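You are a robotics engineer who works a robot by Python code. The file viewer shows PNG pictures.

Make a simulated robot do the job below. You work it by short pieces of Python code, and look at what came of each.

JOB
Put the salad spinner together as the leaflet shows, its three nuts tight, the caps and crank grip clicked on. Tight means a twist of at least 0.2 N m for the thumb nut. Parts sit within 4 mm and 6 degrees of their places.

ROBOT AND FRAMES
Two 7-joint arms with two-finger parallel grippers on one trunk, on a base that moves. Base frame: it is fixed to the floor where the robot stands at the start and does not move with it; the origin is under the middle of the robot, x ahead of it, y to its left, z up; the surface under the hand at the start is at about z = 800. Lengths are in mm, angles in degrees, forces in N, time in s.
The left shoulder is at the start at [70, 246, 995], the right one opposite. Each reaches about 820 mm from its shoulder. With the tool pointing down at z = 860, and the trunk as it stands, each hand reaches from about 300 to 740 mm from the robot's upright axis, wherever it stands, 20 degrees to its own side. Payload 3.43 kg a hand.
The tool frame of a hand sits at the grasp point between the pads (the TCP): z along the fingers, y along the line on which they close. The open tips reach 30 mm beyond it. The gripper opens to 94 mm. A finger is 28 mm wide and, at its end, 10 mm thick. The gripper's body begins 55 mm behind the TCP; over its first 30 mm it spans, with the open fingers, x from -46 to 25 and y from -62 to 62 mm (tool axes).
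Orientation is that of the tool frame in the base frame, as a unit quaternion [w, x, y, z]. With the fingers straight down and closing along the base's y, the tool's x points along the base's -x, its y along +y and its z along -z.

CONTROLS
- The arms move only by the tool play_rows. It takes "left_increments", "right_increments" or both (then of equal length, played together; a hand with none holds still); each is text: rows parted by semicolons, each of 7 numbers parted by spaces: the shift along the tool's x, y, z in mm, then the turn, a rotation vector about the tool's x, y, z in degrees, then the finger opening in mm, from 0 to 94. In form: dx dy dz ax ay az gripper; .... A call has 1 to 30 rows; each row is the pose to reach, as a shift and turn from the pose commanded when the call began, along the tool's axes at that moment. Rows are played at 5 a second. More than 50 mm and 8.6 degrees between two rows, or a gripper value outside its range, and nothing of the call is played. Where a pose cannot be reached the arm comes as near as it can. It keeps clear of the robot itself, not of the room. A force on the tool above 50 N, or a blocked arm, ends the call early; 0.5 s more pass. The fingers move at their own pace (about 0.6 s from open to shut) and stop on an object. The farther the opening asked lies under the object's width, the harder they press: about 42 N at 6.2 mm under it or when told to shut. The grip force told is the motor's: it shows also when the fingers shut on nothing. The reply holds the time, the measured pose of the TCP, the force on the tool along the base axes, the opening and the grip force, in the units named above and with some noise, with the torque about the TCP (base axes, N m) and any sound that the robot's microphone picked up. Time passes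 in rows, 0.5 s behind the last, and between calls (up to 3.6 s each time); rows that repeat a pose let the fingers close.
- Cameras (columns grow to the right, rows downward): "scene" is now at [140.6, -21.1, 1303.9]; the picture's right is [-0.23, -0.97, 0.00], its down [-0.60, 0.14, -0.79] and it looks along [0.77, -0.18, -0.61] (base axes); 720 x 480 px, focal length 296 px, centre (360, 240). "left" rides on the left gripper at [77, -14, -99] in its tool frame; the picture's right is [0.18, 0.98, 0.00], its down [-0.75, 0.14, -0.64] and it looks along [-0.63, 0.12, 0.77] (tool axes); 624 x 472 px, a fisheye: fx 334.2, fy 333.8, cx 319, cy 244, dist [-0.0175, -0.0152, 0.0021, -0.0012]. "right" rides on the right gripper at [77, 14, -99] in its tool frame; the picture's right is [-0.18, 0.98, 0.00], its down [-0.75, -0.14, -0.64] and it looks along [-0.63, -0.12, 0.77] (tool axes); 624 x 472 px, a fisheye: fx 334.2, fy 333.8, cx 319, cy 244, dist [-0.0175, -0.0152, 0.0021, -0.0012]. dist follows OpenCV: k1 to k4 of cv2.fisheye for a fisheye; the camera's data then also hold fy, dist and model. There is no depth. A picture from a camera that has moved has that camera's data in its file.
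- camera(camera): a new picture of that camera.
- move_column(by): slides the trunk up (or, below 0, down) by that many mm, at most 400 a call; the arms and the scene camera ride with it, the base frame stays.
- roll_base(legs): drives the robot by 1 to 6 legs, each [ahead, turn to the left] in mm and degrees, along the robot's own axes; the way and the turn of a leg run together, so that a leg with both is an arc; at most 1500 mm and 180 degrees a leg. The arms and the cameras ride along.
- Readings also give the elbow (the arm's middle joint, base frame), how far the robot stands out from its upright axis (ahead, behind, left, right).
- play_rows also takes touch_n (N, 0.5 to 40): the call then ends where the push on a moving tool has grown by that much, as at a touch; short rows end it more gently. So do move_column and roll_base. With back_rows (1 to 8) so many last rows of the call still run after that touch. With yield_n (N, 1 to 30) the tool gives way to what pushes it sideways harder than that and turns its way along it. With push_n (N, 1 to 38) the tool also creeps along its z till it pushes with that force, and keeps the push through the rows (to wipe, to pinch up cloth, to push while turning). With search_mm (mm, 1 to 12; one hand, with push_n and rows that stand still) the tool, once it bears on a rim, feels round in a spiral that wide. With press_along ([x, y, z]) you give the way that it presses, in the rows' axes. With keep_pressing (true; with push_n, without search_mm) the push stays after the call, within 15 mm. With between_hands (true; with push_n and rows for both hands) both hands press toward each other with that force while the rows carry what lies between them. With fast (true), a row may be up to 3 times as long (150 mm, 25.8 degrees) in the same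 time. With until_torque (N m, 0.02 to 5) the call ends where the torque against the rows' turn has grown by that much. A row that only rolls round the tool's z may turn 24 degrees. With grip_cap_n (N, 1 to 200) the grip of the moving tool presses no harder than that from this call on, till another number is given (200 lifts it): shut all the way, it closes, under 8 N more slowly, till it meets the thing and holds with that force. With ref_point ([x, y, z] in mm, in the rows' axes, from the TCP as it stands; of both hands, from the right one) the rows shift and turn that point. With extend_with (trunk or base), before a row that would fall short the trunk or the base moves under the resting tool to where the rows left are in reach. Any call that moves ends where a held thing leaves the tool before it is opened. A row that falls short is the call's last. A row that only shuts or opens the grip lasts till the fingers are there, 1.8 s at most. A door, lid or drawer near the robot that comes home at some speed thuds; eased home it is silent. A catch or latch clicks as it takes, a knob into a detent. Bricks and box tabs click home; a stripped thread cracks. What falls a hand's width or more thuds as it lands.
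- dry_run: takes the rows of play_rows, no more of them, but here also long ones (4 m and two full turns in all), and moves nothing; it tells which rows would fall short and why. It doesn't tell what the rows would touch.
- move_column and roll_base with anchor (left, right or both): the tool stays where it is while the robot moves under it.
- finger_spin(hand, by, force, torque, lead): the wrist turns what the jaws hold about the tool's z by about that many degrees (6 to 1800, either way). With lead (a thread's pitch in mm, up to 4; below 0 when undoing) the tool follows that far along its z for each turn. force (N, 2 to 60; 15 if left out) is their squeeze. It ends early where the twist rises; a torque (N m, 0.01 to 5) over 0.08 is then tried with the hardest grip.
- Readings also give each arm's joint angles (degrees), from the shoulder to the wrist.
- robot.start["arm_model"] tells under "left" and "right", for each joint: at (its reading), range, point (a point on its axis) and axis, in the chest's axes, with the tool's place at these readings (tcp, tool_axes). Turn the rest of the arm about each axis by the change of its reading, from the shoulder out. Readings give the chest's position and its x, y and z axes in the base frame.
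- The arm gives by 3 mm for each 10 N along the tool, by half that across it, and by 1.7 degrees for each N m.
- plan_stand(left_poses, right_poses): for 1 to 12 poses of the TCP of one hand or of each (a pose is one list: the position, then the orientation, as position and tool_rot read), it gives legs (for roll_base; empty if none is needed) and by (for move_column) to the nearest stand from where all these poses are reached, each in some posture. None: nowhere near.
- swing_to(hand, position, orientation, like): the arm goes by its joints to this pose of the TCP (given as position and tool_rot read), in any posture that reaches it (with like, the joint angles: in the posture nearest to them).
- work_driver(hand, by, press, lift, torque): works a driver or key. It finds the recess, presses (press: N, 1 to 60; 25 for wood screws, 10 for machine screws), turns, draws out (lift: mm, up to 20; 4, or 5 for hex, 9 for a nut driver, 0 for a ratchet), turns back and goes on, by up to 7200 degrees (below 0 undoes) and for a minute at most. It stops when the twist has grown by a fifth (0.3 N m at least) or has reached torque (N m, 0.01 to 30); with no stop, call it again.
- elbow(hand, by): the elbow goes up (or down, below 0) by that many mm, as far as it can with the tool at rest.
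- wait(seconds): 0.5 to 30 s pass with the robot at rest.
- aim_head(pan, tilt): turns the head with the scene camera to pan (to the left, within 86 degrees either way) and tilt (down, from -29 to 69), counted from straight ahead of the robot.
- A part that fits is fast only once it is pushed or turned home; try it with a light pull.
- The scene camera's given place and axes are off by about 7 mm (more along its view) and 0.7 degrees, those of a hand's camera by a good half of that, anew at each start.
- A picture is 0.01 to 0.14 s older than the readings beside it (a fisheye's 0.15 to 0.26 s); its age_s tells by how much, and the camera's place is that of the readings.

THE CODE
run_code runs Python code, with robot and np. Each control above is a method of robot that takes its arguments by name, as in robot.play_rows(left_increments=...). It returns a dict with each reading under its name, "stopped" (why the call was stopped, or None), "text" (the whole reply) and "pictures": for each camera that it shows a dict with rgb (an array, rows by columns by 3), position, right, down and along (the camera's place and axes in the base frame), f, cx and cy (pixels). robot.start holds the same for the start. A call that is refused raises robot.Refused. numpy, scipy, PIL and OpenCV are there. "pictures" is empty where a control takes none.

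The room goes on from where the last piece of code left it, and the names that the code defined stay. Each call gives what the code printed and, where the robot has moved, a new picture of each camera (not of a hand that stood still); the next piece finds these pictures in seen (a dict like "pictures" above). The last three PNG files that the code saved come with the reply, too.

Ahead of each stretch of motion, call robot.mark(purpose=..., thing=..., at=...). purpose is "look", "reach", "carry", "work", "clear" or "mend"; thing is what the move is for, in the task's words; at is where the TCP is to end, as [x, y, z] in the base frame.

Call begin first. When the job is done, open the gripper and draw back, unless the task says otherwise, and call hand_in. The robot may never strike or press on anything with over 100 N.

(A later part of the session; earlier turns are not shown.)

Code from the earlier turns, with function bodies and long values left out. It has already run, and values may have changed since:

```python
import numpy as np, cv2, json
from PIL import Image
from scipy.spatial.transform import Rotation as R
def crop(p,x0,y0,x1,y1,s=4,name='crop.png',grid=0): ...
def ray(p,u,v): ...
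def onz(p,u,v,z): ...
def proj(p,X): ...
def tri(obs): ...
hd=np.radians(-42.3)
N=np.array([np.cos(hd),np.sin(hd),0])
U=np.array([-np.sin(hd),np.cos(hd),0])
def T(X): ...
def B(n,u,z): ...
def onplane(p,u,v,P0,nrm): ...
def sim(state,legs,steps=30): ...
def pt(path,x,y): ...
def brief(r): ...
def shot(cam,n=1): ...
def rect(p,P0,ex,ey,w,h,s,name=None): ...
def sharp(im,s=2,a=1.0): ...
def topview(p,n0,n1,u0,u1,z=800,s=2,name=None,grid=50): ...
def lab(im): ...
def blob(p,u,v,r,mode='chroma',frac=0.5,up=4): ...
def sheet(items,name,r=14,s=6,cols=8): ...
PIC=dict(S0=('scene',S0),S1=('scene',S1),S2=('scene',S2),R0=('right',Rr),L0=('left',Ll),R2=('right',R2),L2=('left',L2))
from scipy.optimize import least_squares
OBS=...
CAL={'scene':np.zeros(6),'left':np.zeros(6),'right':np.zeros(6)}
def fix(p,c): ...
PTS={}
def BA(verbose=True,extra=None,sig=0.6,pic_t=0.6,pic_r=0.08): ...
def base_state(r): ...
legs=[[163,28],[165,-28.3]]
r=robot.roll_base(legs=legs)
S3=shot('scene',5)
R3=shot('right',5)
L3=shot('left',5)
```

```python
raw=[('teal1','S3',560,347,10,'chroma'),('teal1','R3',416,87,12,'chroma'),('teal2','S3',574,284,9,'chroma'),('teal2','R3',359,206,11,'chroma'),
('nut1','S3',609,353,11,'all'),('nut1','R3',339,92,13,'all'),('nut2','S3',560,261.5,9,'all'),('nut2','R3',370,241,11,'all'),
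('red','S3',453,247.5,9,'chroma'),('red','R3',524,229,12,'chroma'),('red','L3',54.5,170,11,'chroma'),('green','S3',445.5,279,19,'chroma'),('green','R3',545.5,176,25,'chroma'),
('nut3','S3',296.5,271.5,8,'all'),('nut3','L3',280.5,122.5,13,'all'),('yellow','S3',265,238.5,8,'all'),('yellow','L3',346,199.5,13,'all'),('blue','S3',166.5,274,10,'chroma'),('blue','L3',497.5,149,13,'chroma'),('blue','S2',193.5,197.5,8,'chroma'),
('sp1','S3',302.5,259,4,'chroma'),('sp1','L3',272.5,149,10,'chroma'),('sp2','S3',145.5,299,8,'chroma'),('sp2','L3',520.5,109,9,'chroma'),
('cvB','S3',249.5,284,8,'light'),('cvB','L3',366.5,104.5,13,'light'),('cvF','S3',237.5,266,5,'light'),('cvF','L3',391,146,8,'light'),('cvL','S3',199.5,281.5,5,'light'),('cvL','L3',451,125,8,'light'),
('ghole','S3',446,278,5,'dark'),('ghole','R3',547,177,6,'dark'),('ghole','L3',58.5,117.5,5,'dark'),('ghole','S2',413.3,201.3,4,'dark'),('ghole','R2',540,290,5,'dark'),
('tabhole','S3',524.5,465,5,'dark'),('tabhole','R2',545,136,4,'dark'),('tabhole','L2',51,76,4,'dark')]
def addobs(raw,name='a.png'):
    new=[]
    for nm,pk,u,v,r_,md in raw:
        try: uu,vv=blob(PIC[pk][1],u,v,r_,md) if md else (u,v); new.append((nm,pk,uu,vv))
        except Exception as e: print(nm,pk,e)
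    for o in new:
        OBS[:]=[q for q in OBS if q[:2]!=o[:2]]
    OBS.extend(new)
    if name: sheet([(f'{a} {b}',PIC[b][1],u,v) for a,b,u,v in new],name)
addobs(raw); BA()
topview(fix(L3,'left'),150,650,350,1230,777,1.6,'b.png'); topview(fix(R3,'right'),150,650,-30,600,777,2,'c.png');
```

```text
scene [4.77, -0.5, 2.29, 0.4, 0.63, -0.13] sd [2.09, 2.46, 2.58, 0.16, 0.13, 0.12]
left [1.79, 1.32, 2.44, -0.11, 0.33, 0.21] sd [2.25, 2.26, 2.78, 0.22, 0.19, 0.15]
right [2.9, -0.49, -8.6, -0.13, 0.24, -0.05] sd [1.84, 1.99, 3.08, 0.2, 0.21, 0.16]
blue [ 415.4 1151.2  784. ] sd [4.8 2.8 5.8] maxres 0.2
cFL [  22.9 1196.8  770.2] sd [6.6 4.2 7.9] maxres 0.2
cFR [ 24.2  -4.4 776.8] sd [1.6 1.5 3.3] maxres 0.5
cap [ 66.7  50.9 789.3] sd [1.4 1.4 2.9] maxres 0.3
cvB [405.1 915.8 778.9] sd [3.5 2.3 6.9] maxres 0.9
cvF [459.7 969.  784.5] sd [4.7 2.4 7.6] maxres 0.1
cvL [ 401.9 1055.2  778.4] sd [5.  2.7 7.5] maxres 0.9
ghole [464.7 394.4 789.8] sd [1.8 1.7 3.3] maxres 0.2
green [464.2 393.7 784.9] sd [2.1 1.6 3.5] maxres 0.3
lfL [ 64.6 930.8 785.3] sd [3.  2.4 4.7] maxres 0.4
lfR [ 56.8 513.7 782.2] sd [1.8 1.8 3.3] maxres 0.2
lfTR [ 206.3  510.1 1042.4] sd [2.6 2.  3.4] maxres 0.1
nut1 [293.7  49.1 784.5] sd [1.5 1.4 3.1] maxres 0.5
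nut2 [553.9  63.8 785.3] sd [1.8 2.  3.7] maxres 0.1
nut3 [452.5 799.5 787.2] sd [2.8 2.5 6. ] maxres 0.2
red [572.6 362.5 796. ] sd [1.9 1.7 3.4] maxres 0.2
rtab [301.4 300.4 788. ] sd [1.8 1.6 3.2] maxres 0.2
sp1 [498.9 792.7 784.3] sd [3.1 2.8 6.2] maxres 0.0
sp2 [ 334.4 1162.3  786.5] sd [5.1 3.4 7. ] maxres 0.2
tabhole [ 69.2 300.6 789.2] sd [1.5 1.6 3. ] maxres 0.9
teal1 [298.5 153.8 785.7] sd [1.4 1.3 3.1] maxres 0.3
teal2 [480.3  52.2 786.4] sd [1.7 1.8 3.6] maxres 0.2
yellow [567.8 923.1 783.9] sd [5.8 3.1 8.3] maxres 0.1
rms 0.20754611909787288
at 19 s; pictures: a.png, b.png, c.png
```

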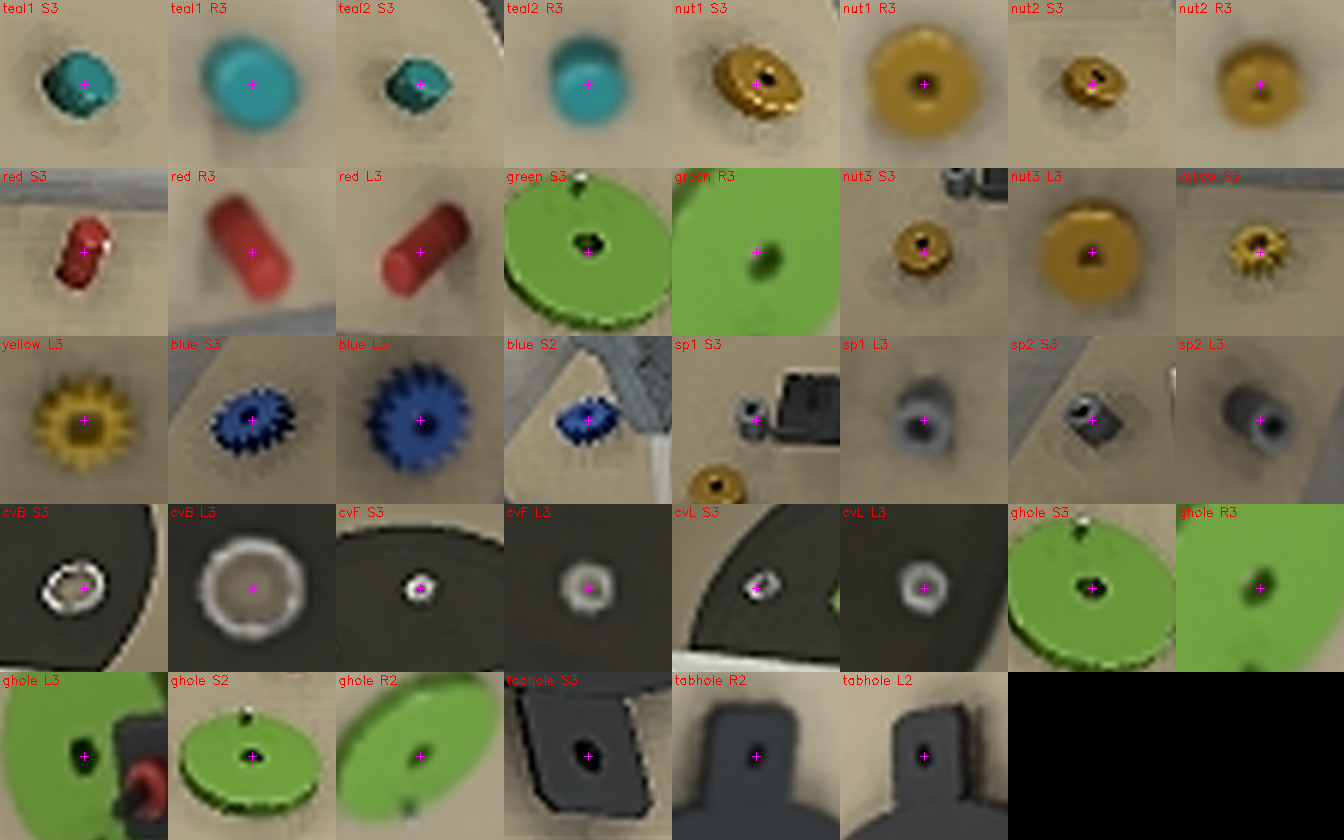

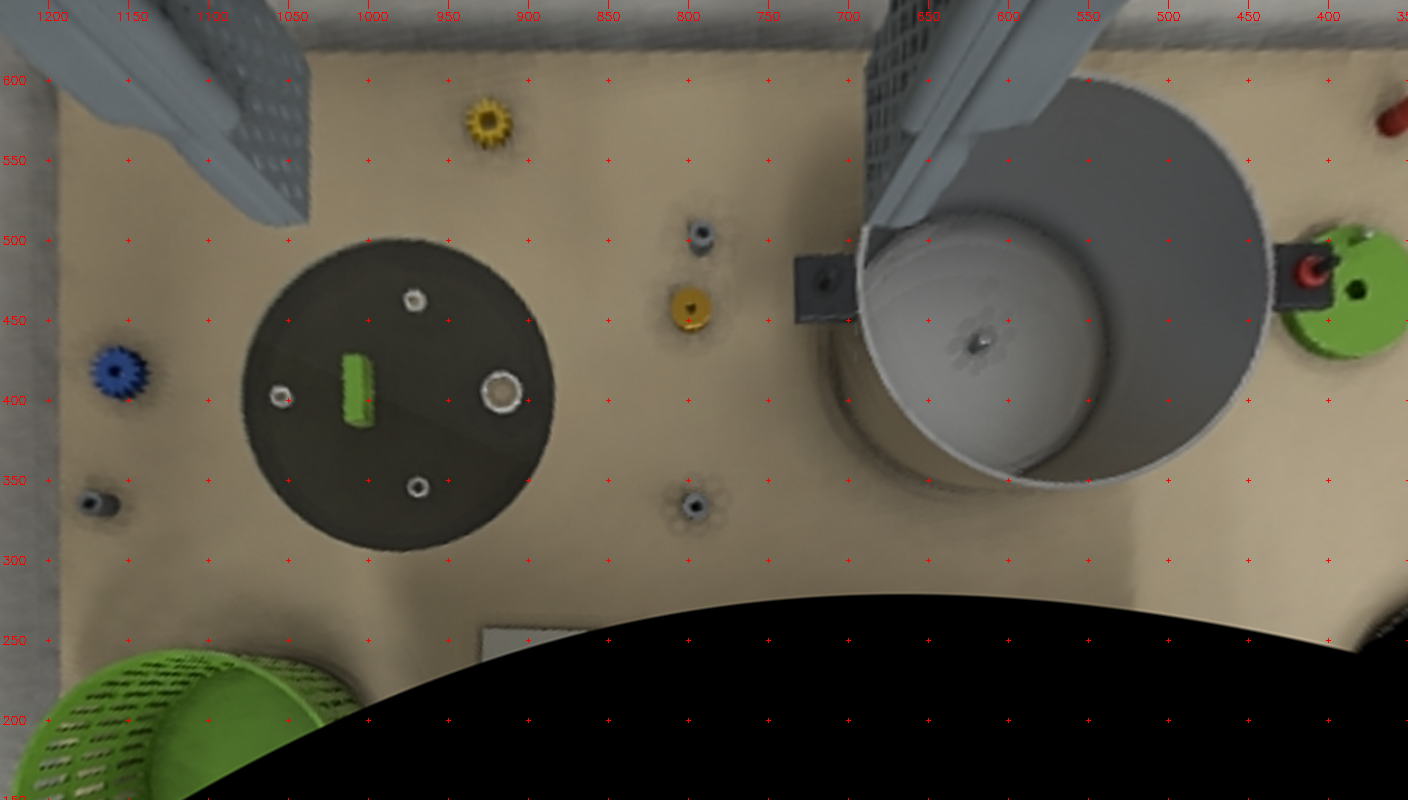

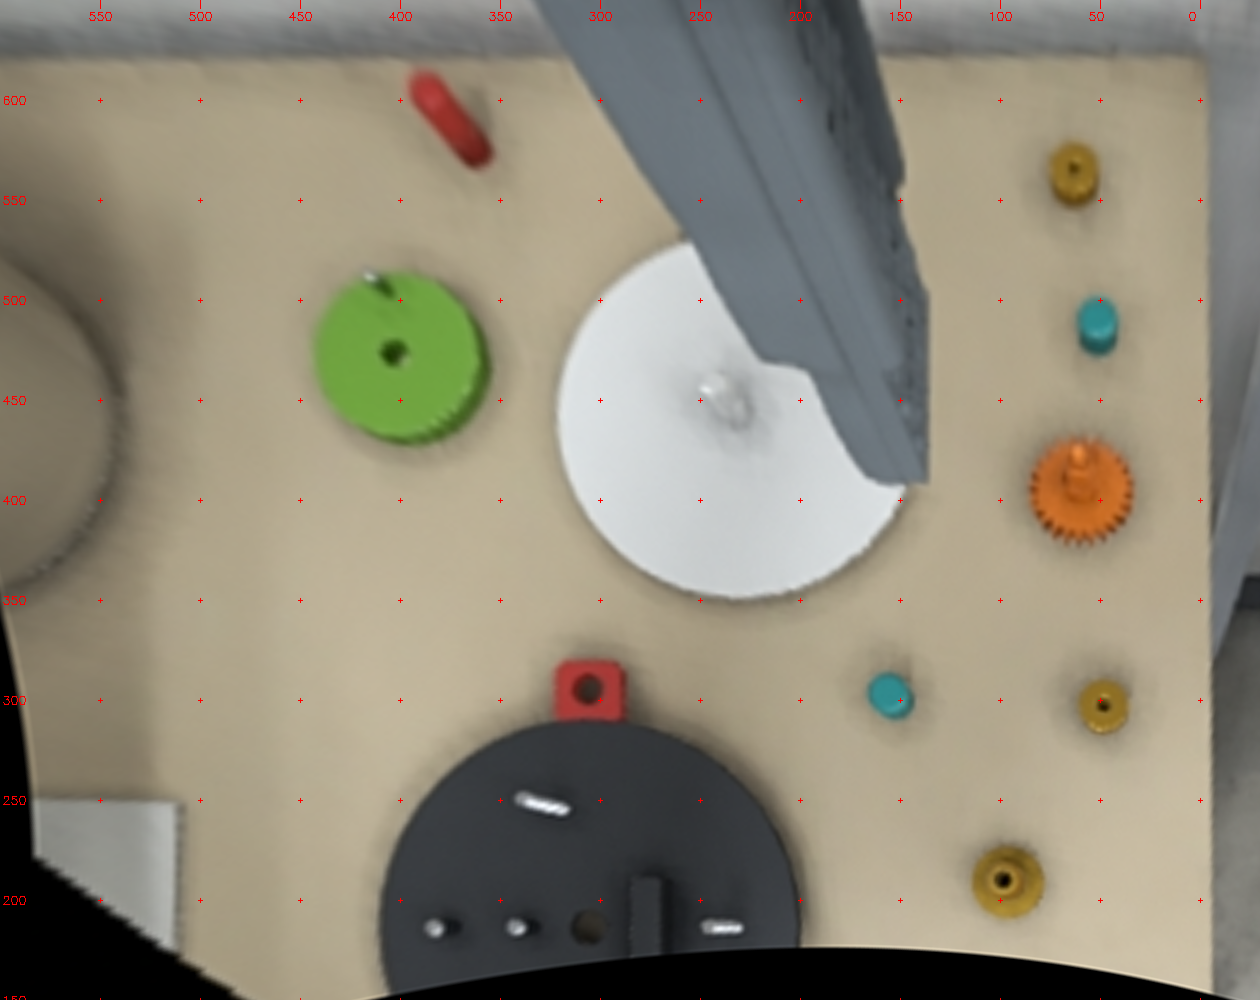

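```python
ST=dict(r)
def upd(r):
    for k,v in r.items():
        if k not in('pictures',): ST[k]=v
    return r
def q2R(q): return R.from_quat([q[1],q[2],q[3],q[0]])
def R2q(Rm): x,y,z,w=Rm.as_quat(); return [w,x,y,z]
RD=R.from_quat([0,1,0,0])  # tool down
def ori(psi,tilt=0,roll=0):
    # psi: yaw from table normal (left +); tilt>0: fingers point forward (away from camera side)
    return R.from_euler('z',hd+np.radians(psi))*R.from_euler('y',-tilt,degrees=True)*R.from_euler('x',roll,degrees=True)*RD
def pose(h): return np.array(ST[h+'_position'],float),q2R(ST[h+'_tool_rot'])
def yaw_of(Rm):
    y=Rm.as_matrix()[:,1]; return np.degrees(np.arctan2(-(y@N),y@U))
def show(h):
    p,Rm=pose(h); z=Rm.as_matrix()[:,2]; F=np.array(ST[h+'_ft_force']); Tq=np.array(ST[h+'_torque'])
    print(h,'T',T(p),'yaw %.1f'%yaw_of(Rm),'lean(n,u) %.2f %.2f'%(np.degrees(np.arcsin(z@N)),np.degrees(np.arcsin(z@U))),'open',ST[h+'_opening'],'grip',ST[h+'_grasp_force'],'F(n,u,z)',np.array([F@N,F@U,F[2]]),'Tq',np.round([Tq@N,Tq@U,Tq[2]],2).tolist(),'t',ST['time_s'],'stop:',ST['stopped'])
AM=robot.start['arm_model']
def fk(h,q):
    m=AM[h]; Rm=np.eye(3); t=np.zeros(3); pts=[]
    for i in range(7):
        a=np.array(m['axis'][i]); a=a/np.linalg.norm(a); p=np.array(m['point'][i]); pts.append(Rm@p+t)
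        Ri=cv2.Rodrigues(a*np.radians(q[i]-m['at'][i]))[0]; t=Rm@(p-Ri@p)+t; Rm=Rm@Ri
    return Rm@np.array(m['tcp'])+t,Rm@np.array(m['tool_axes']).T,np.array(pts)
def chest(n=None,u=None,h=0,z=None):
    if n is None: return np.array(ST['chest position']),np.array(ST['chest axes']).T
    return B(n,u,z),R.from_euler('z',hd+np.radians(h)).as_matrix()
def ik(h,P,Rm,q0=None,ch=None):
    c,A=ch or chest(); Pl=A.T@(P-c); Rl=A.T@Rm.as_matrix(); q0=np.array(ST[h+'_joint angles'] if q0 is None else q0,float); rg=np.array(AM[h]['range'])
    def f(q):
        p,Rr_,_=fk(h,q); return np.concatenate([p-Pl,200*cv2.Rodrigues(Rl.T@Rr_)[0].ravel(),0.01*(q-q0)])
    s=least_squares(f,np.clip(q0,rg[:,0]+3.1,rg[:,1]-3.1),bounds=(rg[:,0]+3,rg[:,1]-3)); return s.x,np.linalg.norm(s.fun[:6])
p_,R_,pts_=fk('right',ST['right_joint angles']); c,A=chest(); print(c+A@p_,ST['right_position'])
print(np.linalg.norm(pts_[3]-pts_[1]),np.linalg.norm(pts_[5]-pts_[3]))
for h,tg in (('right',[(209,96,795,85),(435,618,800,30),(435,618,800,85),(435,618,920,-90),(435,502,900,0),(500,618,900,0),(572,362,800,0),(554,64,800,0),(186,270,800,0),(67,51,800,0)]),('left',[(435,618,900,0),(500,618,900,0),(568,923,800,0),(415,1151,800,0),(160,1000,870,0)])):
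  for n,u,z,psi in tg:
    out=[]
    for n0 in(-152,-100,-50):
        q,e=ik(h,B(n,u,z),ori(psi),ch=chest(n0,591,0,1100)); out.append((q.round(0).astype(int).tolist(),round(e)))
    print(h,(n,u,z,psi),out)
```

```text
[ 671.3 -332.9 1120.9] [671.8, -332.9, 1119.6]
291.03058834577354 335.8365990299404
right (209, 96, 795, 85) [([152, 41, -28, 112, -32, -32, -86], 0), ([160, 42, -38, 120, -39, -27, -87], 0), ([166, 40, -48, 127, -44, -22, -90], 0)]
right (435, 618, 800, 30) [([105, -20, 22, 48, 0, -68, 24], 0), ([116, -20, 23, 68, -2, -56, 24], 0), ([123, -20, 26, 83, -6, -47, 27], 0)]
right (435, 618, 800, 85) [([105, -20, 22, 48, 0, -68, -31], 0), ([116, -19, 24, 68, -4, -56, -30], 0), ([123, -20, 26, 83, -6, -47, -28], 0)]
right (435, 618, 920, -90) [([121, -20, 22, 53, 13, -79, 144], 0), ([133, -20, 24, 72, 13, -68, 142], 0), ([142, -20, 27, 86, 13, -60, 142], 0)]
right (435, 502, 900, 0) [([130, -19, 3, 72, 30, -66, 29], 0), ([139, -20, 7, 88, 29, -57, 25], 0), ([148, -20, 12, 101, 28, -51, 24], 0)]
right (500, 618, 900, 0) [([92, -20, 59, 11, -27, -101, 61], 12), ([115, -20, 22, 47, 10, -80, 55], 0), ([128, -20, 23, 67, 11, -68, 53], 0)]
right (572, 362, 800, 0) [([86, -4, -22, 11, 47, -83, 23], 27), ([98, -9, -21, 36, 45, -76, 16], 0), ([112, -12, -14, 63, 39, -60, 7], 0)]
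right (554, 64, 800, 0) [([86, 22, -14, 11, 38, -76, -4], 57), ([85, 23, -22, 11, 49, -84, -3], 22), ([98, 21, -23, 35, 43, -76, -12], 0)]
right (186, 270, 800, 0) [([144, 5, -14, 134, 25, -11, -33], 0), ([145, 9, -16, 141, 23, -7, -38], 10), ([143, 11, -20, 141, 25, -10, -43], 42)]
right (67, 51, 800, 0) [([159, 35, -57, 124, 4, -19, -58], 0), ([167, 36, -67, 128, 0, -16, -65], 0), ([167, 36, -77, 131, 26, -15, -98], 0)]
left (435, 618, 900, 0) [([120, -6, 33, 64, -8, -74, 57], 0), ([126, -1, 37, 81, -17, -67, 64], 0), ([134, 0, 37, 94, -18, -59, 66], 0)]
left (500, 618, 900, 0) [([101, -14, 33, 25, -2, -95, 55], 0), ([117, -7, 33, 58, -8, -77, 57], 0), ([125, -3, 34, 76, -12, -68, 60], 0)]
left (568, 923, 800, 0) [([85, 10, 27, 11, -4, -83, 19], 28), ([96, 17, 28, 34, -11, -78, 23], 0), ([109, 25, 24, 62, -21, -64, 26], 0)]
left (415, 1151, 800, 0) [([104, 45, 24, 46, -19, -73, 2], 0), ([118, 55, 18, 66, -32, -67, 7], 0), ([133, 64, 9, 80, -43, -65, 12], 0)]
left (160, 1000, 870, 0) [([167, 21, -31, 135, -18, -29, -5], 0), ([167, 15, -39, 141, -1, -25, -27], 10), ([167, 16, -47, 141, 6, -30, -40], 36)]
at 19 s; pictures: none, as the robot has not moved
```

```python
from scipy.spatial.transform import Slerp
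from scipy.interpolate import CubicSpline, PchipInterpolator
def mkpath(p0,R0,g0,wps,step=42,rot=7.5,nmin=1,blend=True):
    # wps: list of (pos,Rot,grip); returns list of (pos,Rot,grip) rows on a smooth path
    Ps=[p0]+[np.array(w[0],float) for w in wps]; Rs=[R0]+[w[1] for w in wps]; Gs=[g0]+[w[2] for w in wps]
    d=[max(np.linalg.norm(Ps[i+1]-Ps[i])/step,(Rs[i].inv()*Rs[i+1]).magnitude()*180/np.pi/rot,1e-3) for i in range(len(wps))]
    s=np.concatenate([[0],np.cumsum(d)]); tot=s[-1]
    sl=Slerp(s,R.concatenate(Rs)); Ps=np.array(Ps)
    Pt=np.array([T(p) for p in Ps])
    f=PchipInterpolator(s,Pt) if (blend and len(s)>2) else (lambda x:np.array([np.interp(x,s,Pt[:,k]) for k in range(3)]))
    n=max(nmin,int(np.ceil(tot+(1.0 if tot>1.5 else 0))))
    while True:
        w=np.ones(n)
        if n>=3: w[0]=w[-1]=0.5
        ss=np.clip(np.cumsum(w)/w.sum()*tot,0,tot); ss[-1]=tot
        rows=[(B(*f(x)),sl(x),float(np.interp(x,s,Gs))) for x in ss]
        pp=[(p0,R0,g0)]+rows
        if all(np.linalg.norm(pp[i+1][0]-pp[i][0])<49 and (pp[i][1].inv()*pp[i+1][1]).magnitude()<np.radians(8.4) for i in range(n)): return rows
        n+=1
GR={'left':94.,'right':94.}
def fmt(p0,R0,rows):
    return '; '.join(' '.join('%.2f'%x for x in list(R0.inv().apply(p-p0))+list(np.degrees((R0.inv()*Rm).as_rotvec()))+[g]) for p,Rm,g in rows)
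def go(h,wps,step=42,rot=7.5,nmin=1,dry=False,hold=0,quiet=False,blend=True,**kw):
    p0,R0=pose(h); w2=[]; Rl=R0; gl=GR[h]
    for w in wps:
        Rl=w[1] if len(w)>1 and w[1] is not None else Rl; gl=w[2] if len(w)>2 and w[2] is not None else gl; w2.append((w[0],Rl,gl))
    rows=mkpath(p0,R0,GR[h],w2,step,rot,nmin,blend); rows+= [rows[-1]]*hold
    if dry: 
        r=robot.dry_run(**{h+'_increments':fmt(p0,R0,rows[:30])}); print(len(rows),r['text']); return r
    if len(rows)>30: raise Exception('too many rows %d'%len(rows))
    r=upd(robot.play_rows(**{h+'_increments':fmt(p0,R0,rows)},**kw)); GR[h]=gl
    if not quiet: show(h); extra(r)
    return r
def extra(r):
    for l in r['text'].split('\n'):
        if not any(l.startswith(k) for k in ('time_s','left_','right_','trunk','robot x','stands','chest','head pan')): print('   >',l)
def snap(k,cam,n=3):
    p=shot(cam,n); p['st']={a:ST[a] for a in ST if a not in('text','arm_model')}; PIC[k]=(cam,p); return p
def F_(k): return fix(PIC[k][1],PIC[k][0])
robot.mark(purpose='reach',thing='pivot cone',at=list(B(209,96,885)))
go('right',[(B(209,96,885),ori(88),60)],dry=True)
r=go('right',[(B(209,96,885),ori(88),60)])
R4=snap('R4','right'); crop(R4,0,0,624,472,2,'a.png',40);
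```

```text
13 every row is in reach
right T [207.6  96.8 885.9] yaw 88.1 lean(n,u) -0.11 0.30 open 59.9 grip 0.1 F(n,u,z) [-0.6 -0.4 -0.5] Tq [0.02, 0.03, 0.02] t 22.6 stop: None
   > right joints allow a turn about the tool's z of: [330.0, -100.0]
at 23 s; pictures: scene, right, a.png
```

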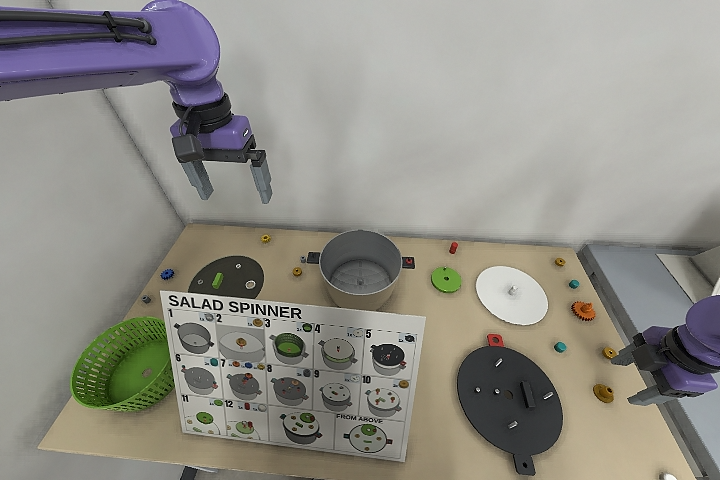

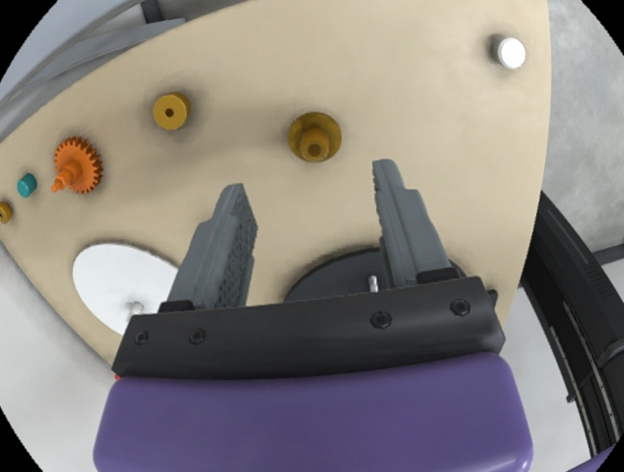

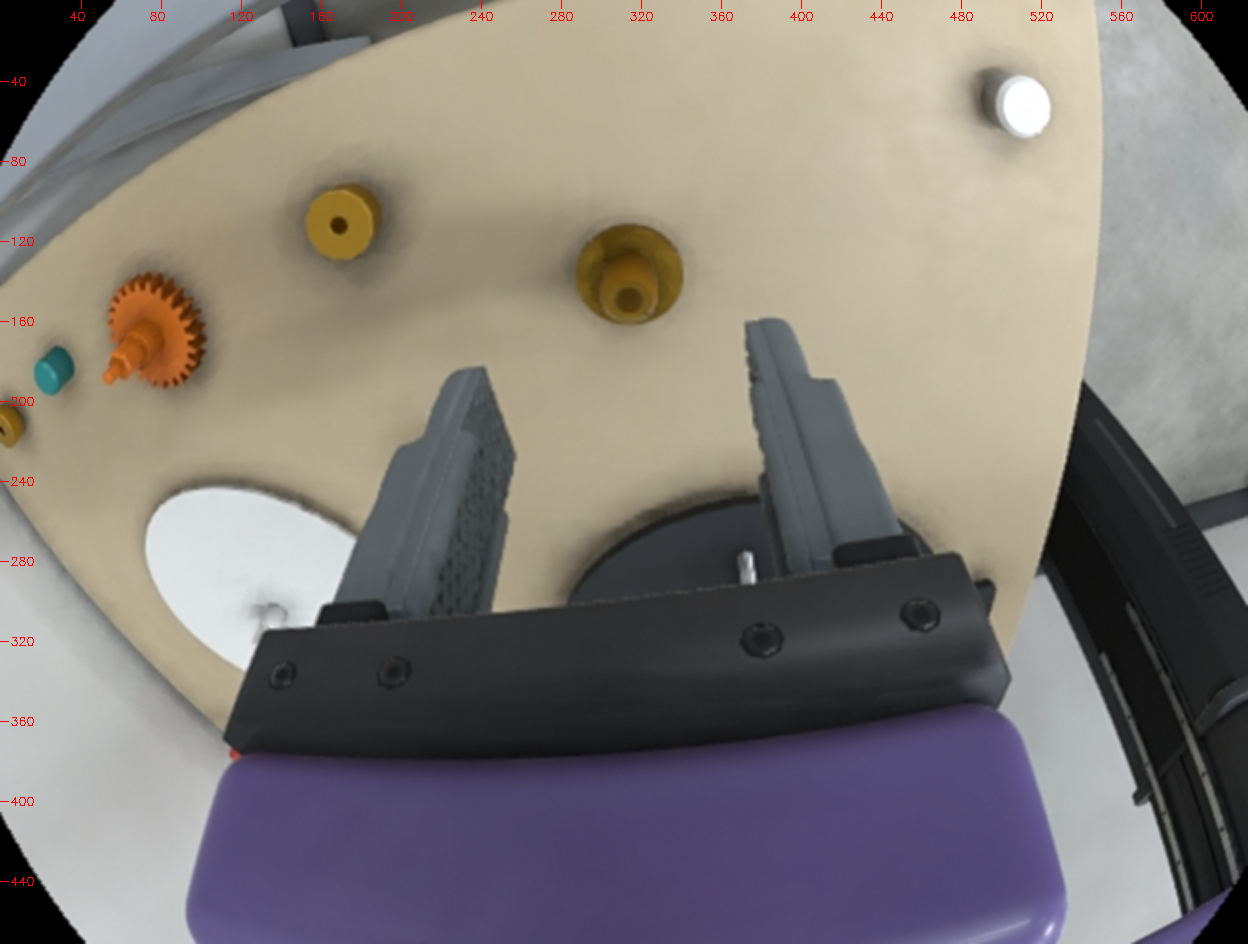

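```python
p=F_('R4')
for uv in [(523,288),(551,340),(567,397),(585,450),(565,300),(600,400),(541,190)]:
    print(uv,[T(onplane(p,*uv,B(0,u,0),U)) for u in (511,591,671)])
addobs([('teal2','R4',27,185,16,'chroma'),('nut1','R4',171.5,110.5,26,'all'),('cap','R4',511,52.5,22,'light'),('conetop','R4',314,149.5,10,'dark'),('conetop','R3',366,25.5,6,'dark'),('conetop','S3',609.3,390,4,'dark'),('nut1h','R4',169,112,8,'dark'),('nut1h','R3',339.3,92.3,5,'dark'),('nut1h','S3',610.3,352.2,3,'dark')])
BA()
crop(R4,270,95,360,175,10,'b.png',10); crop(R4,10,120,130,220,8,'c.png',10);
```

```text
(523, 288) [array([-107.8,  511. ,  628.1]), array([-155.3,  591. ,  569.5]), array([-202.8,  671. ,  510.9])]
(551, 340) [array([-114.7,  511. ,  755. ]), array([-163.3,  591. ,  716.8]), array([-211.9,  671. ,  678.7])]
(567, 397) [array([-103.3,  511. ,  867.6]), array([-150. ,  591. ,  847.6]), array([-196.7,  671. ,  827.7])]
(585, 450) [array([-108.1,  511. ,  970. ]), array([-155.7,  591. ,  966.6]), array([-203.2,  671. ,  963.2])]
(565, 300) [array([-185.2,  511. ,  682.1]), array([-245.2,  591. ,  632.3]), array([-305.1,  671. ,  582.4])]
(600, 400) [array([-165.7,  511. ,  899. ]), array([-222.5,  591. ,  884.1]), array([-279.3,  671. ,  869.2])]
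(541, 190) [array([-326.4,  511. ,  326. ]), array([-409.1,  591. ,  218.6]), array([-491.9,  671. ,  111.3])]
scene [4.44, -0.97, 1.56, 0.38, 0.65, -0.14] sd [1.76, 2.33, 2.26, 0.15, 0.13, 0.11]
left [1.88, 1.46, 1.83, -0.09, 0.32, 0.19] sd [2.13, 2.19, 2.54, 0.21, 0.18, 0.14]
right [2.61, -1.17, -9.15, -0.18, 0.28, -0.03] sd [1.04, 1.86, 2.41, 0.18, 0.15, 0.12]
blue [ 415.  1151.2  784.3] sd [4.7 2.7 5.5] maxres 0.2
cFL [  22.4 1196.6  770.7] sd [6.6 4.2 7.7] maxres 0.2
cFR [ 23.6  -4.5 777.8] sd [1.2 1.1 3.2] maxres 0.5
cap [ 66.   50.7 790.2] sd [0.9 0.9 2.7] maxres 0.3
conetop [207.   96.7 801. ] sd [0.9 0.9 3. ] maxres 0.4
cvB [404.7 915.7 779.5] sd [3.4 2.2 6.7] maxres 0.9
cvF [459.2 969.  785. ] sd [4.7 2.2 7.5] maxres 0.1
cvL [ 401.4 1055.1  778.8] sd [4.9 2.6 7.4] maxres 0.9
ghole [464.3 394.4 790.5] sd [1.5 1.4 3. ] maxres 0.2
green [463.8 393.7 785.5] sd [1.9 1.4 3.2] maxres 0.3
lfL [ 64.2 930.7 785.7] sd [2.9 2.2 4.5] maxres 0.4
lfR [ 56.3 513.6 782.8] sd [1.5 1.5 3. ] maxres 0.2
lfTR [ 205.9  510.2 1042.9] sd [2.5 1.8 3.2] maxres 0.1
nut1 [292.8  49.5 785.8] sd [1.  0.9 2.9] maxres 0.8
nut1h [292.4  48.8 792.2] sd [1.1 1.  3.1] maxres 0.3
nut2 [553.4  63.7 786. ] sd [1.6 1.9 3.5] maxres 0.1
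nut3 [452.1 799.4 787.7] sd [2.7 2.4 5.8] maxres 0.2
red [572.2 362.5 796.6] sd [1.7 1.5 3.1] maxres 0.2
rtab [300.9 300.4 788.7] sd [1.5 1.3 3. ] maxres 0.2
sp1 [498.4 792.6 784.8] sd [2.9 2.7 6. ] maxres 0.0
sp2 [ 334.  1162.2  786.9] sd [5.1 3.3 6.8] maxres 0.2
tabhole [ 68.7 300.4 789.8] sd [1.2 1.2 2.8] maxres 0.9
teal1 [298.  153.8 786.5] sd [1.1 1.  2.8] maxres 0.3
teal2 [480.6  51.3 786. ] sd [1.4 1.4 3.2] maxres 0.5
yellow [567.4 923.  784.3] sd [5.8 2.9 8.2] maxres 0.1
rms 0.21894561888675823
at 23 s; pictures: a.png, b.png, c.png
```

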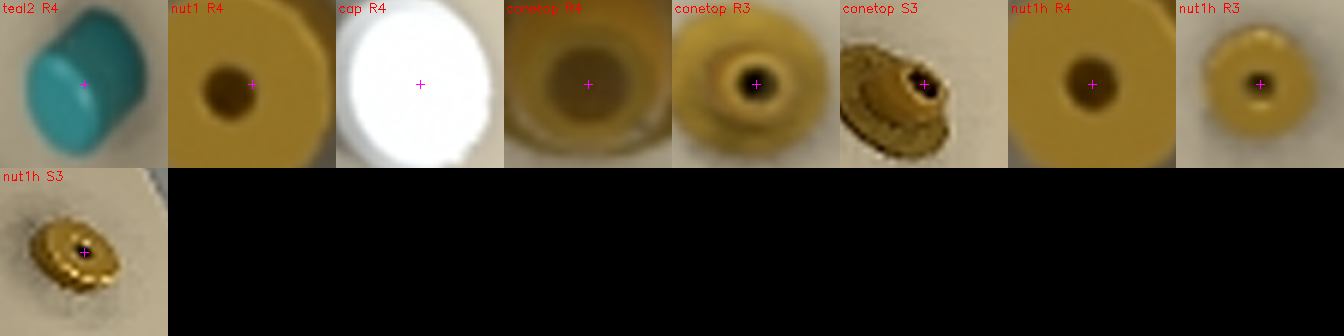

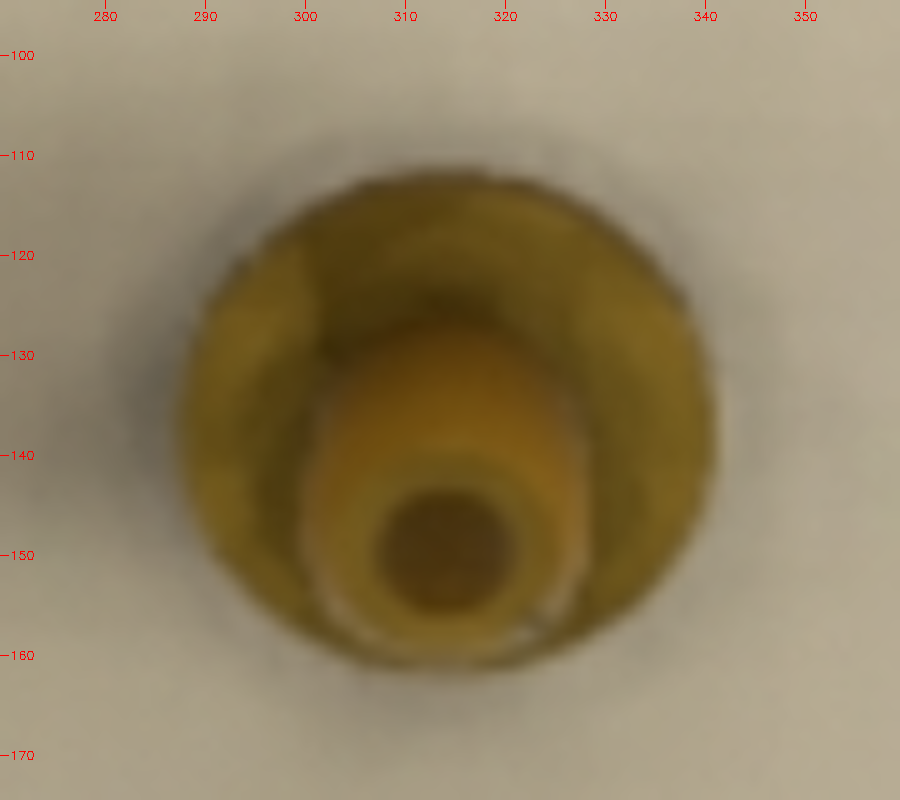

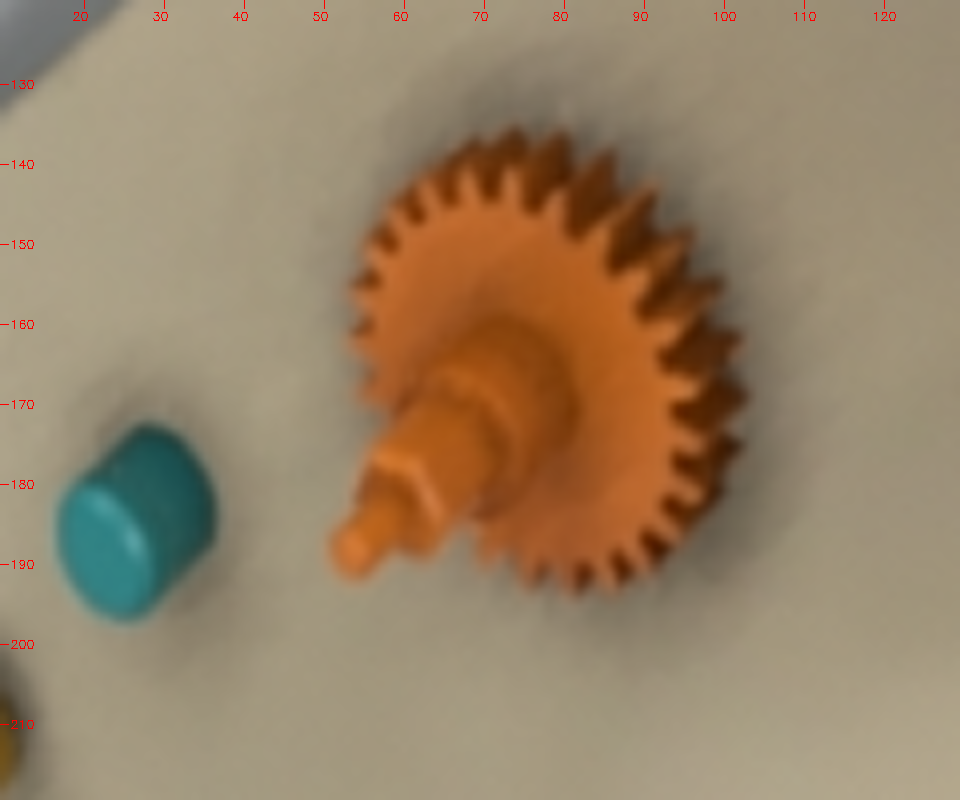

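```python
def crops(lst,name,s=8,grid=10):
    ims=[crop(p,x0,y0,x0+w,y0+h,s,'/tmp/t.png',grid) for p,x0,y0,w,h in lst]
    H=max(i.shape[0] for i in ims); ims=[np.pad(i,((0,H-i.shape[0]),(0,4),(0,0))) for i in ims]
    Image.fromarray(np.hstack(ims)).save(name)
crops([(R4,205,170,60,70),(R4,360,148,60,70)],'a.png',10)
crops([(R3,175,178,60,70),(R3,398,145,60,70)],'b.png',10)
crops([(L3,165,135,60,70),(L3,395,170,60,70)],'c.png',10)
```

```text
at 23 s; pictures: b.png, t.png, c.png
```

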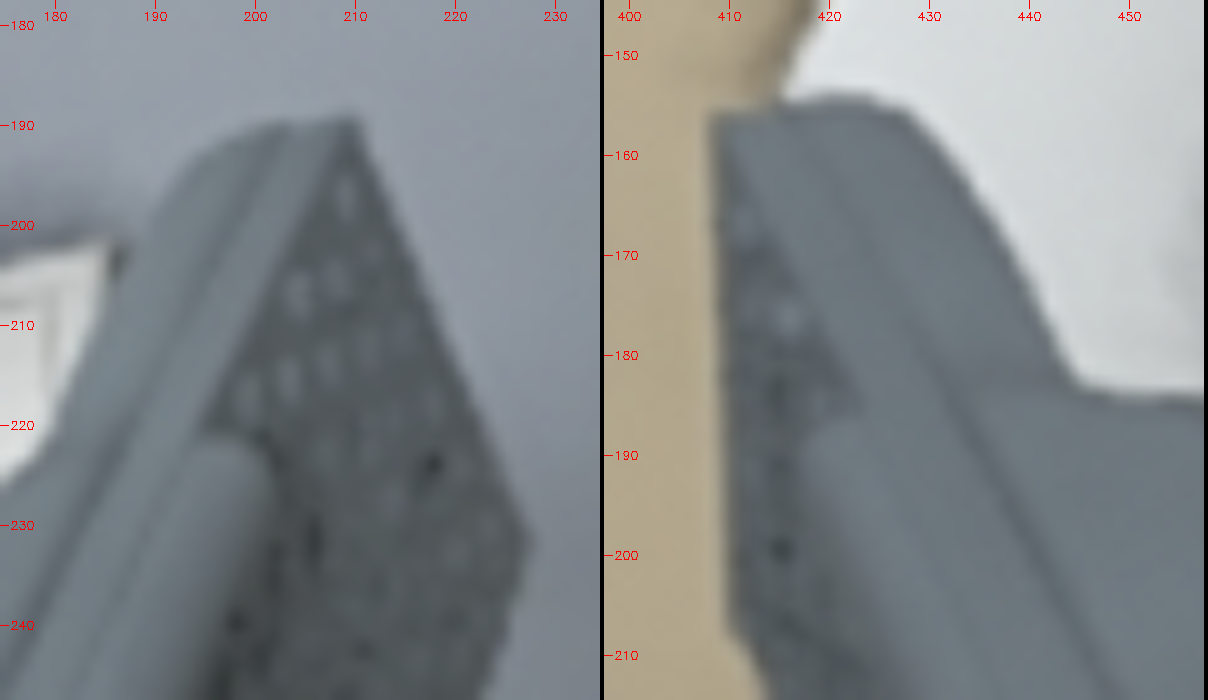

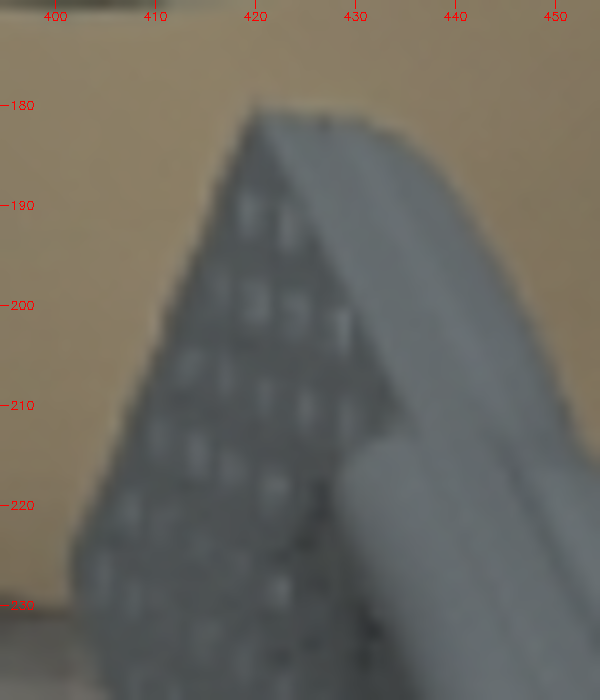

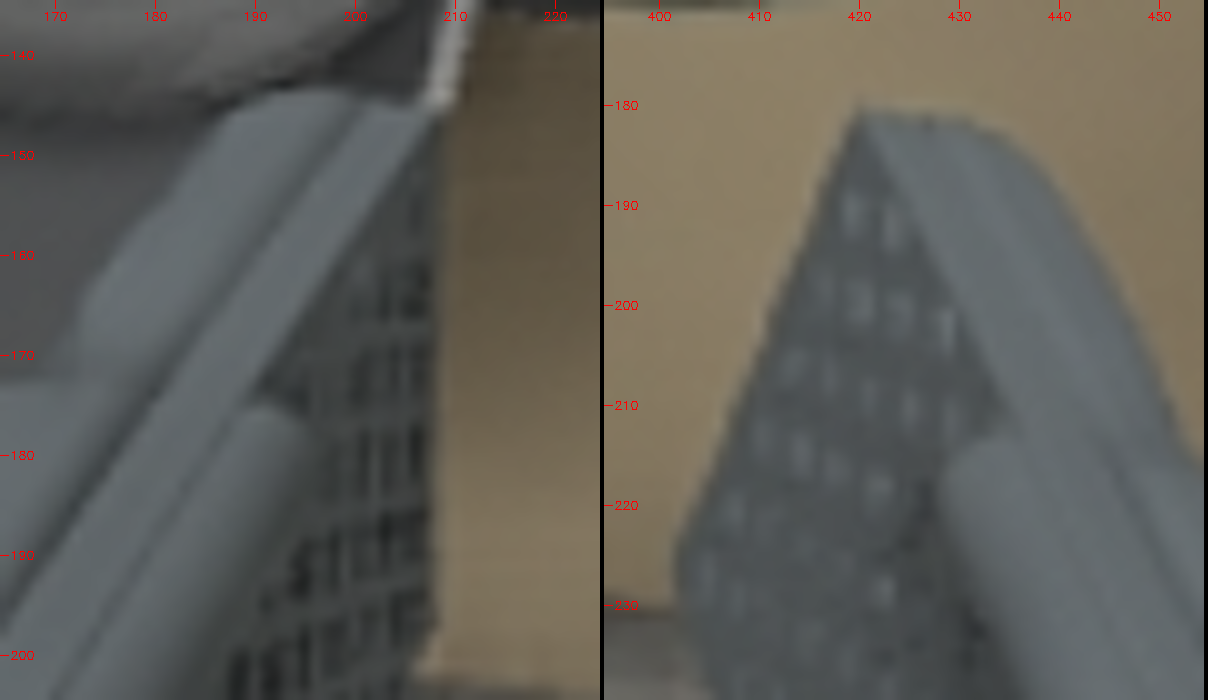

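```python
def crop(p,x0,y0,x1,y1,s=4,name='crop.png',grid=0):
    im=p['rgb'] if isinstance(p,dict) else p
    im=np.asarray(im).astype(np.uint8); x0,y0,x1,y1=[int(round(a)) for a in (x0,y0,x1,y1)]; x0=max(0,x0); y0=max(0,y0)
    c=cv2.resize(im[y0:y1,x0:x1],None,fx=s,fy=s,interpolation=cv2.INTER_CUBIC).copy()
    if grid:
        for x in range((x0//grid+1)*grid,x1,grid):
            X=int((x-x0+0.5)*s); cv2.line(c,(X,0),(X,8),(255,0,0),1); cv2.putText(c,str(x),(X-12,20),0,0.4,(255,0,0),1)
        for y in range((y0//grid+1)*grid,y1,grid):
            Y=int((y-y0+0.5)*s); cv2.line(c,(0,Y),(8,Y),(255,0,0),1); cv2.putText(c,str(y),(10,Y+4),0,0.4,(255,0,0),1)
    if name and not name.startswith('/tmp'): Image.fromarray(c).save(name)
    return c
np.set_printoptions(precision=2)
for cam in('right','left'):
  for i in range(4):
    c=robot.camera(camera=cam); p=c['pictures'][cam]
    if i==0: print(c.keys())
    if cam+'_position' in c:
        Rm=q2R(c[cam+'_tool_rot']); print(c[cam+'_position'],c[cam+'_tool_rot'],p['position'],Rm.inv().apply(p['position']-c[cam+'_position']),np.round(Rm.inv().apply(p['along']),4).tolist(),np.round(Rm.inv().apply(p['right']),4).tolist(),c['time_s'])
    else:
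        P_,Rm=pose(cam); print(p['position'],Rm.inv().apply(p['position']-P_),np.round(Rm.inv().apply(p['along']),4).tolist(),np.round(Rm.inv().apply(p['right']),4).tolist())
```

```text
dict_keys(['stopped', 'text', 'taken', 'pictures'])
[ 615.6 -285.2  985. ] [ 76.5   14.72 -99.47] [-0.63, -0.1204, 0.7673] [-0.1865, 0.9824, 0.001]
[ 615.6 -285.2  985. ] [ 76.5   14.72 -99.47] [-0.63, -0.1204, 0.7673] [-0.1865, 0.9824, 0.001]
[ 615.6 -285.2  985. ] [ 76.5   14.72 -99.47] [-0.63, -0.1204, 0.7673] [-0.1865, 0.9824, 0.001]
[ 615.6 -285.2  985. ] [ 76.5   14.72 -99.47] [-0.63, -0.1204, 0.7673] [-0.1865, 0.9824, 0.001]
dict_keys(['stopped', 'text', 'taken', 'pictures'])
[1222.1  242.4 1252.1] [ 77.13 -14.35 -99.2 ] [-0.631, 0.1178, 0.767] [0.184, 0.9829, 0.0005]
[1222.1  242.4 1252.1] [ 77.13 -14.35 -99.2 ] [-0.631, 0.1178, 0.767] [0.184, 0.9829, 0.0005]
[1222.1  242.4 1252.1] [ 77.13 -14.35 -99.2 ] [-0.631, 0.1178, 0.767] [0.184, 0.9829, 0.0005]
[1222.1  242.4 1252.1] [ 77.13 -14.35 -99.2 ] [-0.631, 0.1178, 0.767] [0.184, 0.9829, 0.0005]
at 23 s; pictures: none, as the robot has not moved
```

```python
def orth(M): a,_,b=np.linalg.svd(M); return a@b
def camM(p): return orth(np.stack([p['right'],p['down'],p['along']],1))
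MT={}
for h,sg in(('right',1),('left',-1)):
    al=np.array([-0.6305,-0.1188*sg,0.7670]); rt=np.array([-0.1850*sg,0.9827,0]); MT[h]=(np.array([76.7,14.4*sg,-99.3]),orth(np.stack([rt,np.cross(al,rt),al],1)))
def toolof(p,h):
    Rt=camM(p)@MT[h][1].T; return np.array(p['position'])-Rt@MT[h][0],R.from_matrix(Rt)
def toolcam(h,cal=None):
    p=dict(PIC['R3' if h=='right' else 'L3'][1]); p['position']=MT[h][0]; p['right'],p['down'],p['along']=MT[h][1].T
    return fix(p,CAL[h] if cal is None else cal)
FING=[('right',94.2,1,-1,210.3,189),('right',94.2,-1,-1,227.8,231.8),('right',94.2,1,1,408,155.8),('right',94.2,-1,1,409.6,207.5),('left',94.1,1,-1,208.7,145.3),('left',94.1,-1,-1,208.3,197.5),('left',94.1,1,1,419.8,180),('left',94.1,-1,1,401.3,224.5)]
FP=np.array([14,0,30,0.]); XP=[]
def BA(verbose=True,sig=0.4,pic_t=0.6,pic_r=0.08,only=None):
    global FP
    names=sorted({o[0] for o in OBS}); names=[n for n in names if sum(o[0]==n for o in OBS)>=2]
    ob=[o for o in OBS if o[0] in names]; pks=sorted({o[1] for o in ob}); cams=['scene','left','right']
    X0=[tri([(F_(o[1]),o[2],o[3]) for o in ob if o[0]==n])[0] for n in names]
    x0=np.concatenate([CAL[c] for c in cams]+[FP]+[np.zeros(6*len(pks))]+X0); k0=22; k1=22+6*len(pks)
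    pri={'scene':np.array([5,5,8,.6,.6,.6]),'left':np.array([3,3,6,.4,.4,.4]),'right':np.array([3,3,6,.4,.4,.4])}
    idx={k:[i for i,o in enumerate(ob) if o[1]==k] for k in pks}; pi=np.array([names.index(o[0]) for o in ob]); uv=np.array([o[2:4] for o in ob]); sg=np.array([o[4] if len(o)>4 else sig for o in ob])
    def f(x,raw=False):
        cal={c:x[6*i:6*i+6] for i,c in enumerate(cams)}; fp=x[18:22]; dp=x[k0:k1].reshape(-1,6); X=x[k1:].reshape(-1,3)
        e=np.zeros((len(ob),2))
        for j,k in enumerate(pks):
            q=fix(PIC[k][1],cal[PIC[k][0]]+dp[j]); e[idx[k]]=np.atleast_2d(proj(q,X[pi[idx[k]]]))-uv[idx[k]]
        tc={h:toolcam(h,cal[h]) for h in('left','right')}
        ef=np.array([proj(tc[h],[sx*fp[0]+fp[3],sy*(op/2+fp[1]),fp[2]])-[u,v] for h,op,sx,sy,u,v in FING])
        if raw: return e,cal,dp,X,fp,ef
        res=[(e/sg[:,None]).ravel(),ef.ravel()/0.5,(fp-[14,0,30,0])/[2,.5,.5,.3]]+[cal[c]/pri[c] for c in cams]+[(dp/np.array([pic_t]*3+[pic_r]*3)).ravel()]
        D=dict(zip(names,X))
        for g in XP: res.append(np.atleast_1d(g(D)))
        return np.concatenate(res)
    s=least_squares(f,x0,loss='soft_l1',f_scale=2.0)
    e,cal,dp,X,FP,ef=f(s.x,True); sd=np.sqrt(np.diag(np.linalg.inv(s.jac.T@s.jac)))
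    for i,c in enumerate(cams):
        CAL[c]=cal[c].copy(); print(c,np.round(cal[c],2).tolist(),'sd',np.round(sd[6*i:6*i+6],2).tolist())
    print('finger',FP,'res',np.abs(ef).max(),'rms',np.sqrt((e**2).mean()))
    for i,n in enumerate(names):
        PTS[n]=X[i].copy()
        if verbose and (only is None or n in only): print(n,T(X[i]).round(1),'sd',sd[k1+3*i:][:3].round(1),'maxres',np.abs(e[pi==i]).max().round(1))
    for o,ee in zip(ob,e):
        if np.abs(ee).max()>1.5: print('  big',o[:2],ee)
    return ef
print(BA(only=['cFR','conetop','nut1','nut1h','teal1','cap','rtab','cvB','red']))
```

```text
scene [4.87, -1.65, 1.02, 0.36, 0.59, -0.12] sd [1.24, 1.51, 1.31, 0.11, 0.09, 0.08]
left [2.15, 2.34, 1.3, -0.09, 0.36, 0.25] sd [0.33, 0.58, 1.19, 0.16, 0.1, 0.09]
right [3.16, -0.61, -9.02, -0.19, 0.29, -0.12] sd [0.35, 0.6, 1.25, 0.14, 0.1, 0.09]
finger [13.54  0.34 30.02  0.09] res 2.656511227211979 rms 0.20475358729852233
cFR [ 24.1  -4.1 777.8] sd [0.9 0.8 1.8] maxres 0.5
cap [ 66.2  51.  790.6] sd [0.7 0.6 1.2] maxres 0.2
conetop [206.9  97.2 801.2] sd [0.7 0.6 1.5] maxres 0.3
cvB [404.8 916.6 780. ] sd [2.2 1.1 4.4] maxres 1.0
nut1 [292.8  50.1 786.3] sd [0.8 0.6 1.5] maxres 0.8
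nut1h [292.3  49.5 792.5] sd [0.8 0.7 1.7] maxres 0.3
red [572.  363.1 796.9] sd [1.2 0.9 1.6] maxres 0.2
rtab [300.9 300.8 789. ] sd [1.1 0.8 1.5] maxres 0.2
teal1 [297.8 154.3 786.9] sd [0.8 0.7 1.4] maxres 0.3
[[-0.17  0.3 ]
 [ 0.28  0.33]
 [-0.15  0.41]
 [ 0.17 -2.66]
 [ 0.24 -0.07]
 [-0.08 -0.16]
 [-0.07 -0.54]
 [-0.09  1.37]]
at 23 s; pictures: none, as the robot has not moved
```

```python
FING=[f for i,f in enumerate(FING) if i not in(3,7)]
_=BA(verbose=False)
TG={'right':dict(plate=(440,232,830,0),lid=(186,270,825,0),teal1=(298,154,812,0),teal2=(481,51,812,0),orange=(402,60,820,0),nut1=(293,50,812,0),nut2=(553,64,812,0),green=(464,394,812,0),red=(572,363,820,0),cap=(66,51,812,0),cone=(435,618,820,40),lidp=(405,618,930,-90),earR=(435,502,920,0),earL=(435,734,920,0),post=(508,618,930,0),crank=(508,618,1000,0),studL=(449,676,950,0)),
'left':dict(basket=(200,1040,860,0),blue=(415,1151,812,0),yellow=(567,923,812,0),sp1=(498,793,812,0),sp2=(334,1162,812,0),sp3=(332,796,812,0),cover=(405,1008,820,-90),post=(471,618,930,0),studR=(449,560,950,0),coverp=(405,618,960,0),earR=(435,502,920,0))}
q00={'right':[130,5,0,80,20,-60,0],'left':[130,15,25,80,-15,-60,40]}
for n0,u0,z0 in [(-70,591,1154),(-70,620,1154),(-50,620,1154),(-50,591,1154),(-50,640,1180),(-30,620,1200)]:
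    s=''
    for h in TG:
        for k,(n,u,z,psi) in TG[h].items():
            q,e=ik(h,B(n,u,z),ori(psi),q0=q00[h],ch=chest(n0,u0,0,z0))
            if e>1.5 or q[3]<35 or q[3]>138: s+=f' {h[0]}:{k}(e{e:.0f},q4 {q[3]:.0f})'
    print(n0,u0,z0,s)
```

```text
scene [4.84, -1.69, 1.1, 0.36, 0.59, -0.13] sd [1.24, 1.51, 1.32, 0.11, 0.09, 0.08]
left [2.18, 2.32, 1.39, -0.04, 0.35, 0.19] sd [0.34, 0.58, 1.21, 0.16, 0.1, 0.09]
right [3.05, -0.34, -9.03, -0.16, 0.31, -0.07] sd [0.37, 0.59, 1.26, 0.14, 0.1, 0.09]
finger [13.51  0.37 30.02  0.09] res 0.2957680621404677 rms 0.20531929673332408
-70 591 1154  r:lid(e18,q4 141) r:nut2(e9,q4 11)
-70 620 1154  r:lid(e10,q4 141) r:nut2(e18,q4 11)
-50 620 1154  r:lid(e21,q4 141) r:nut2(e6,q4 11) l:basket(e0,q4 140)
-50 591 1154  r:lid(e30,q4 141) r:nut2(e0,q4 26)
-50 640 1180  r:lid(e2,q4 141) r:nut2(e18,q4 11) l:basket(e0,q4 140)
-30 620 1200  r:lid(e8,q4 141) r:nut2(e3,q4 11) l:basket(e0,q4 138)
at 23 s; pictures: none, as the robot has not moved
```

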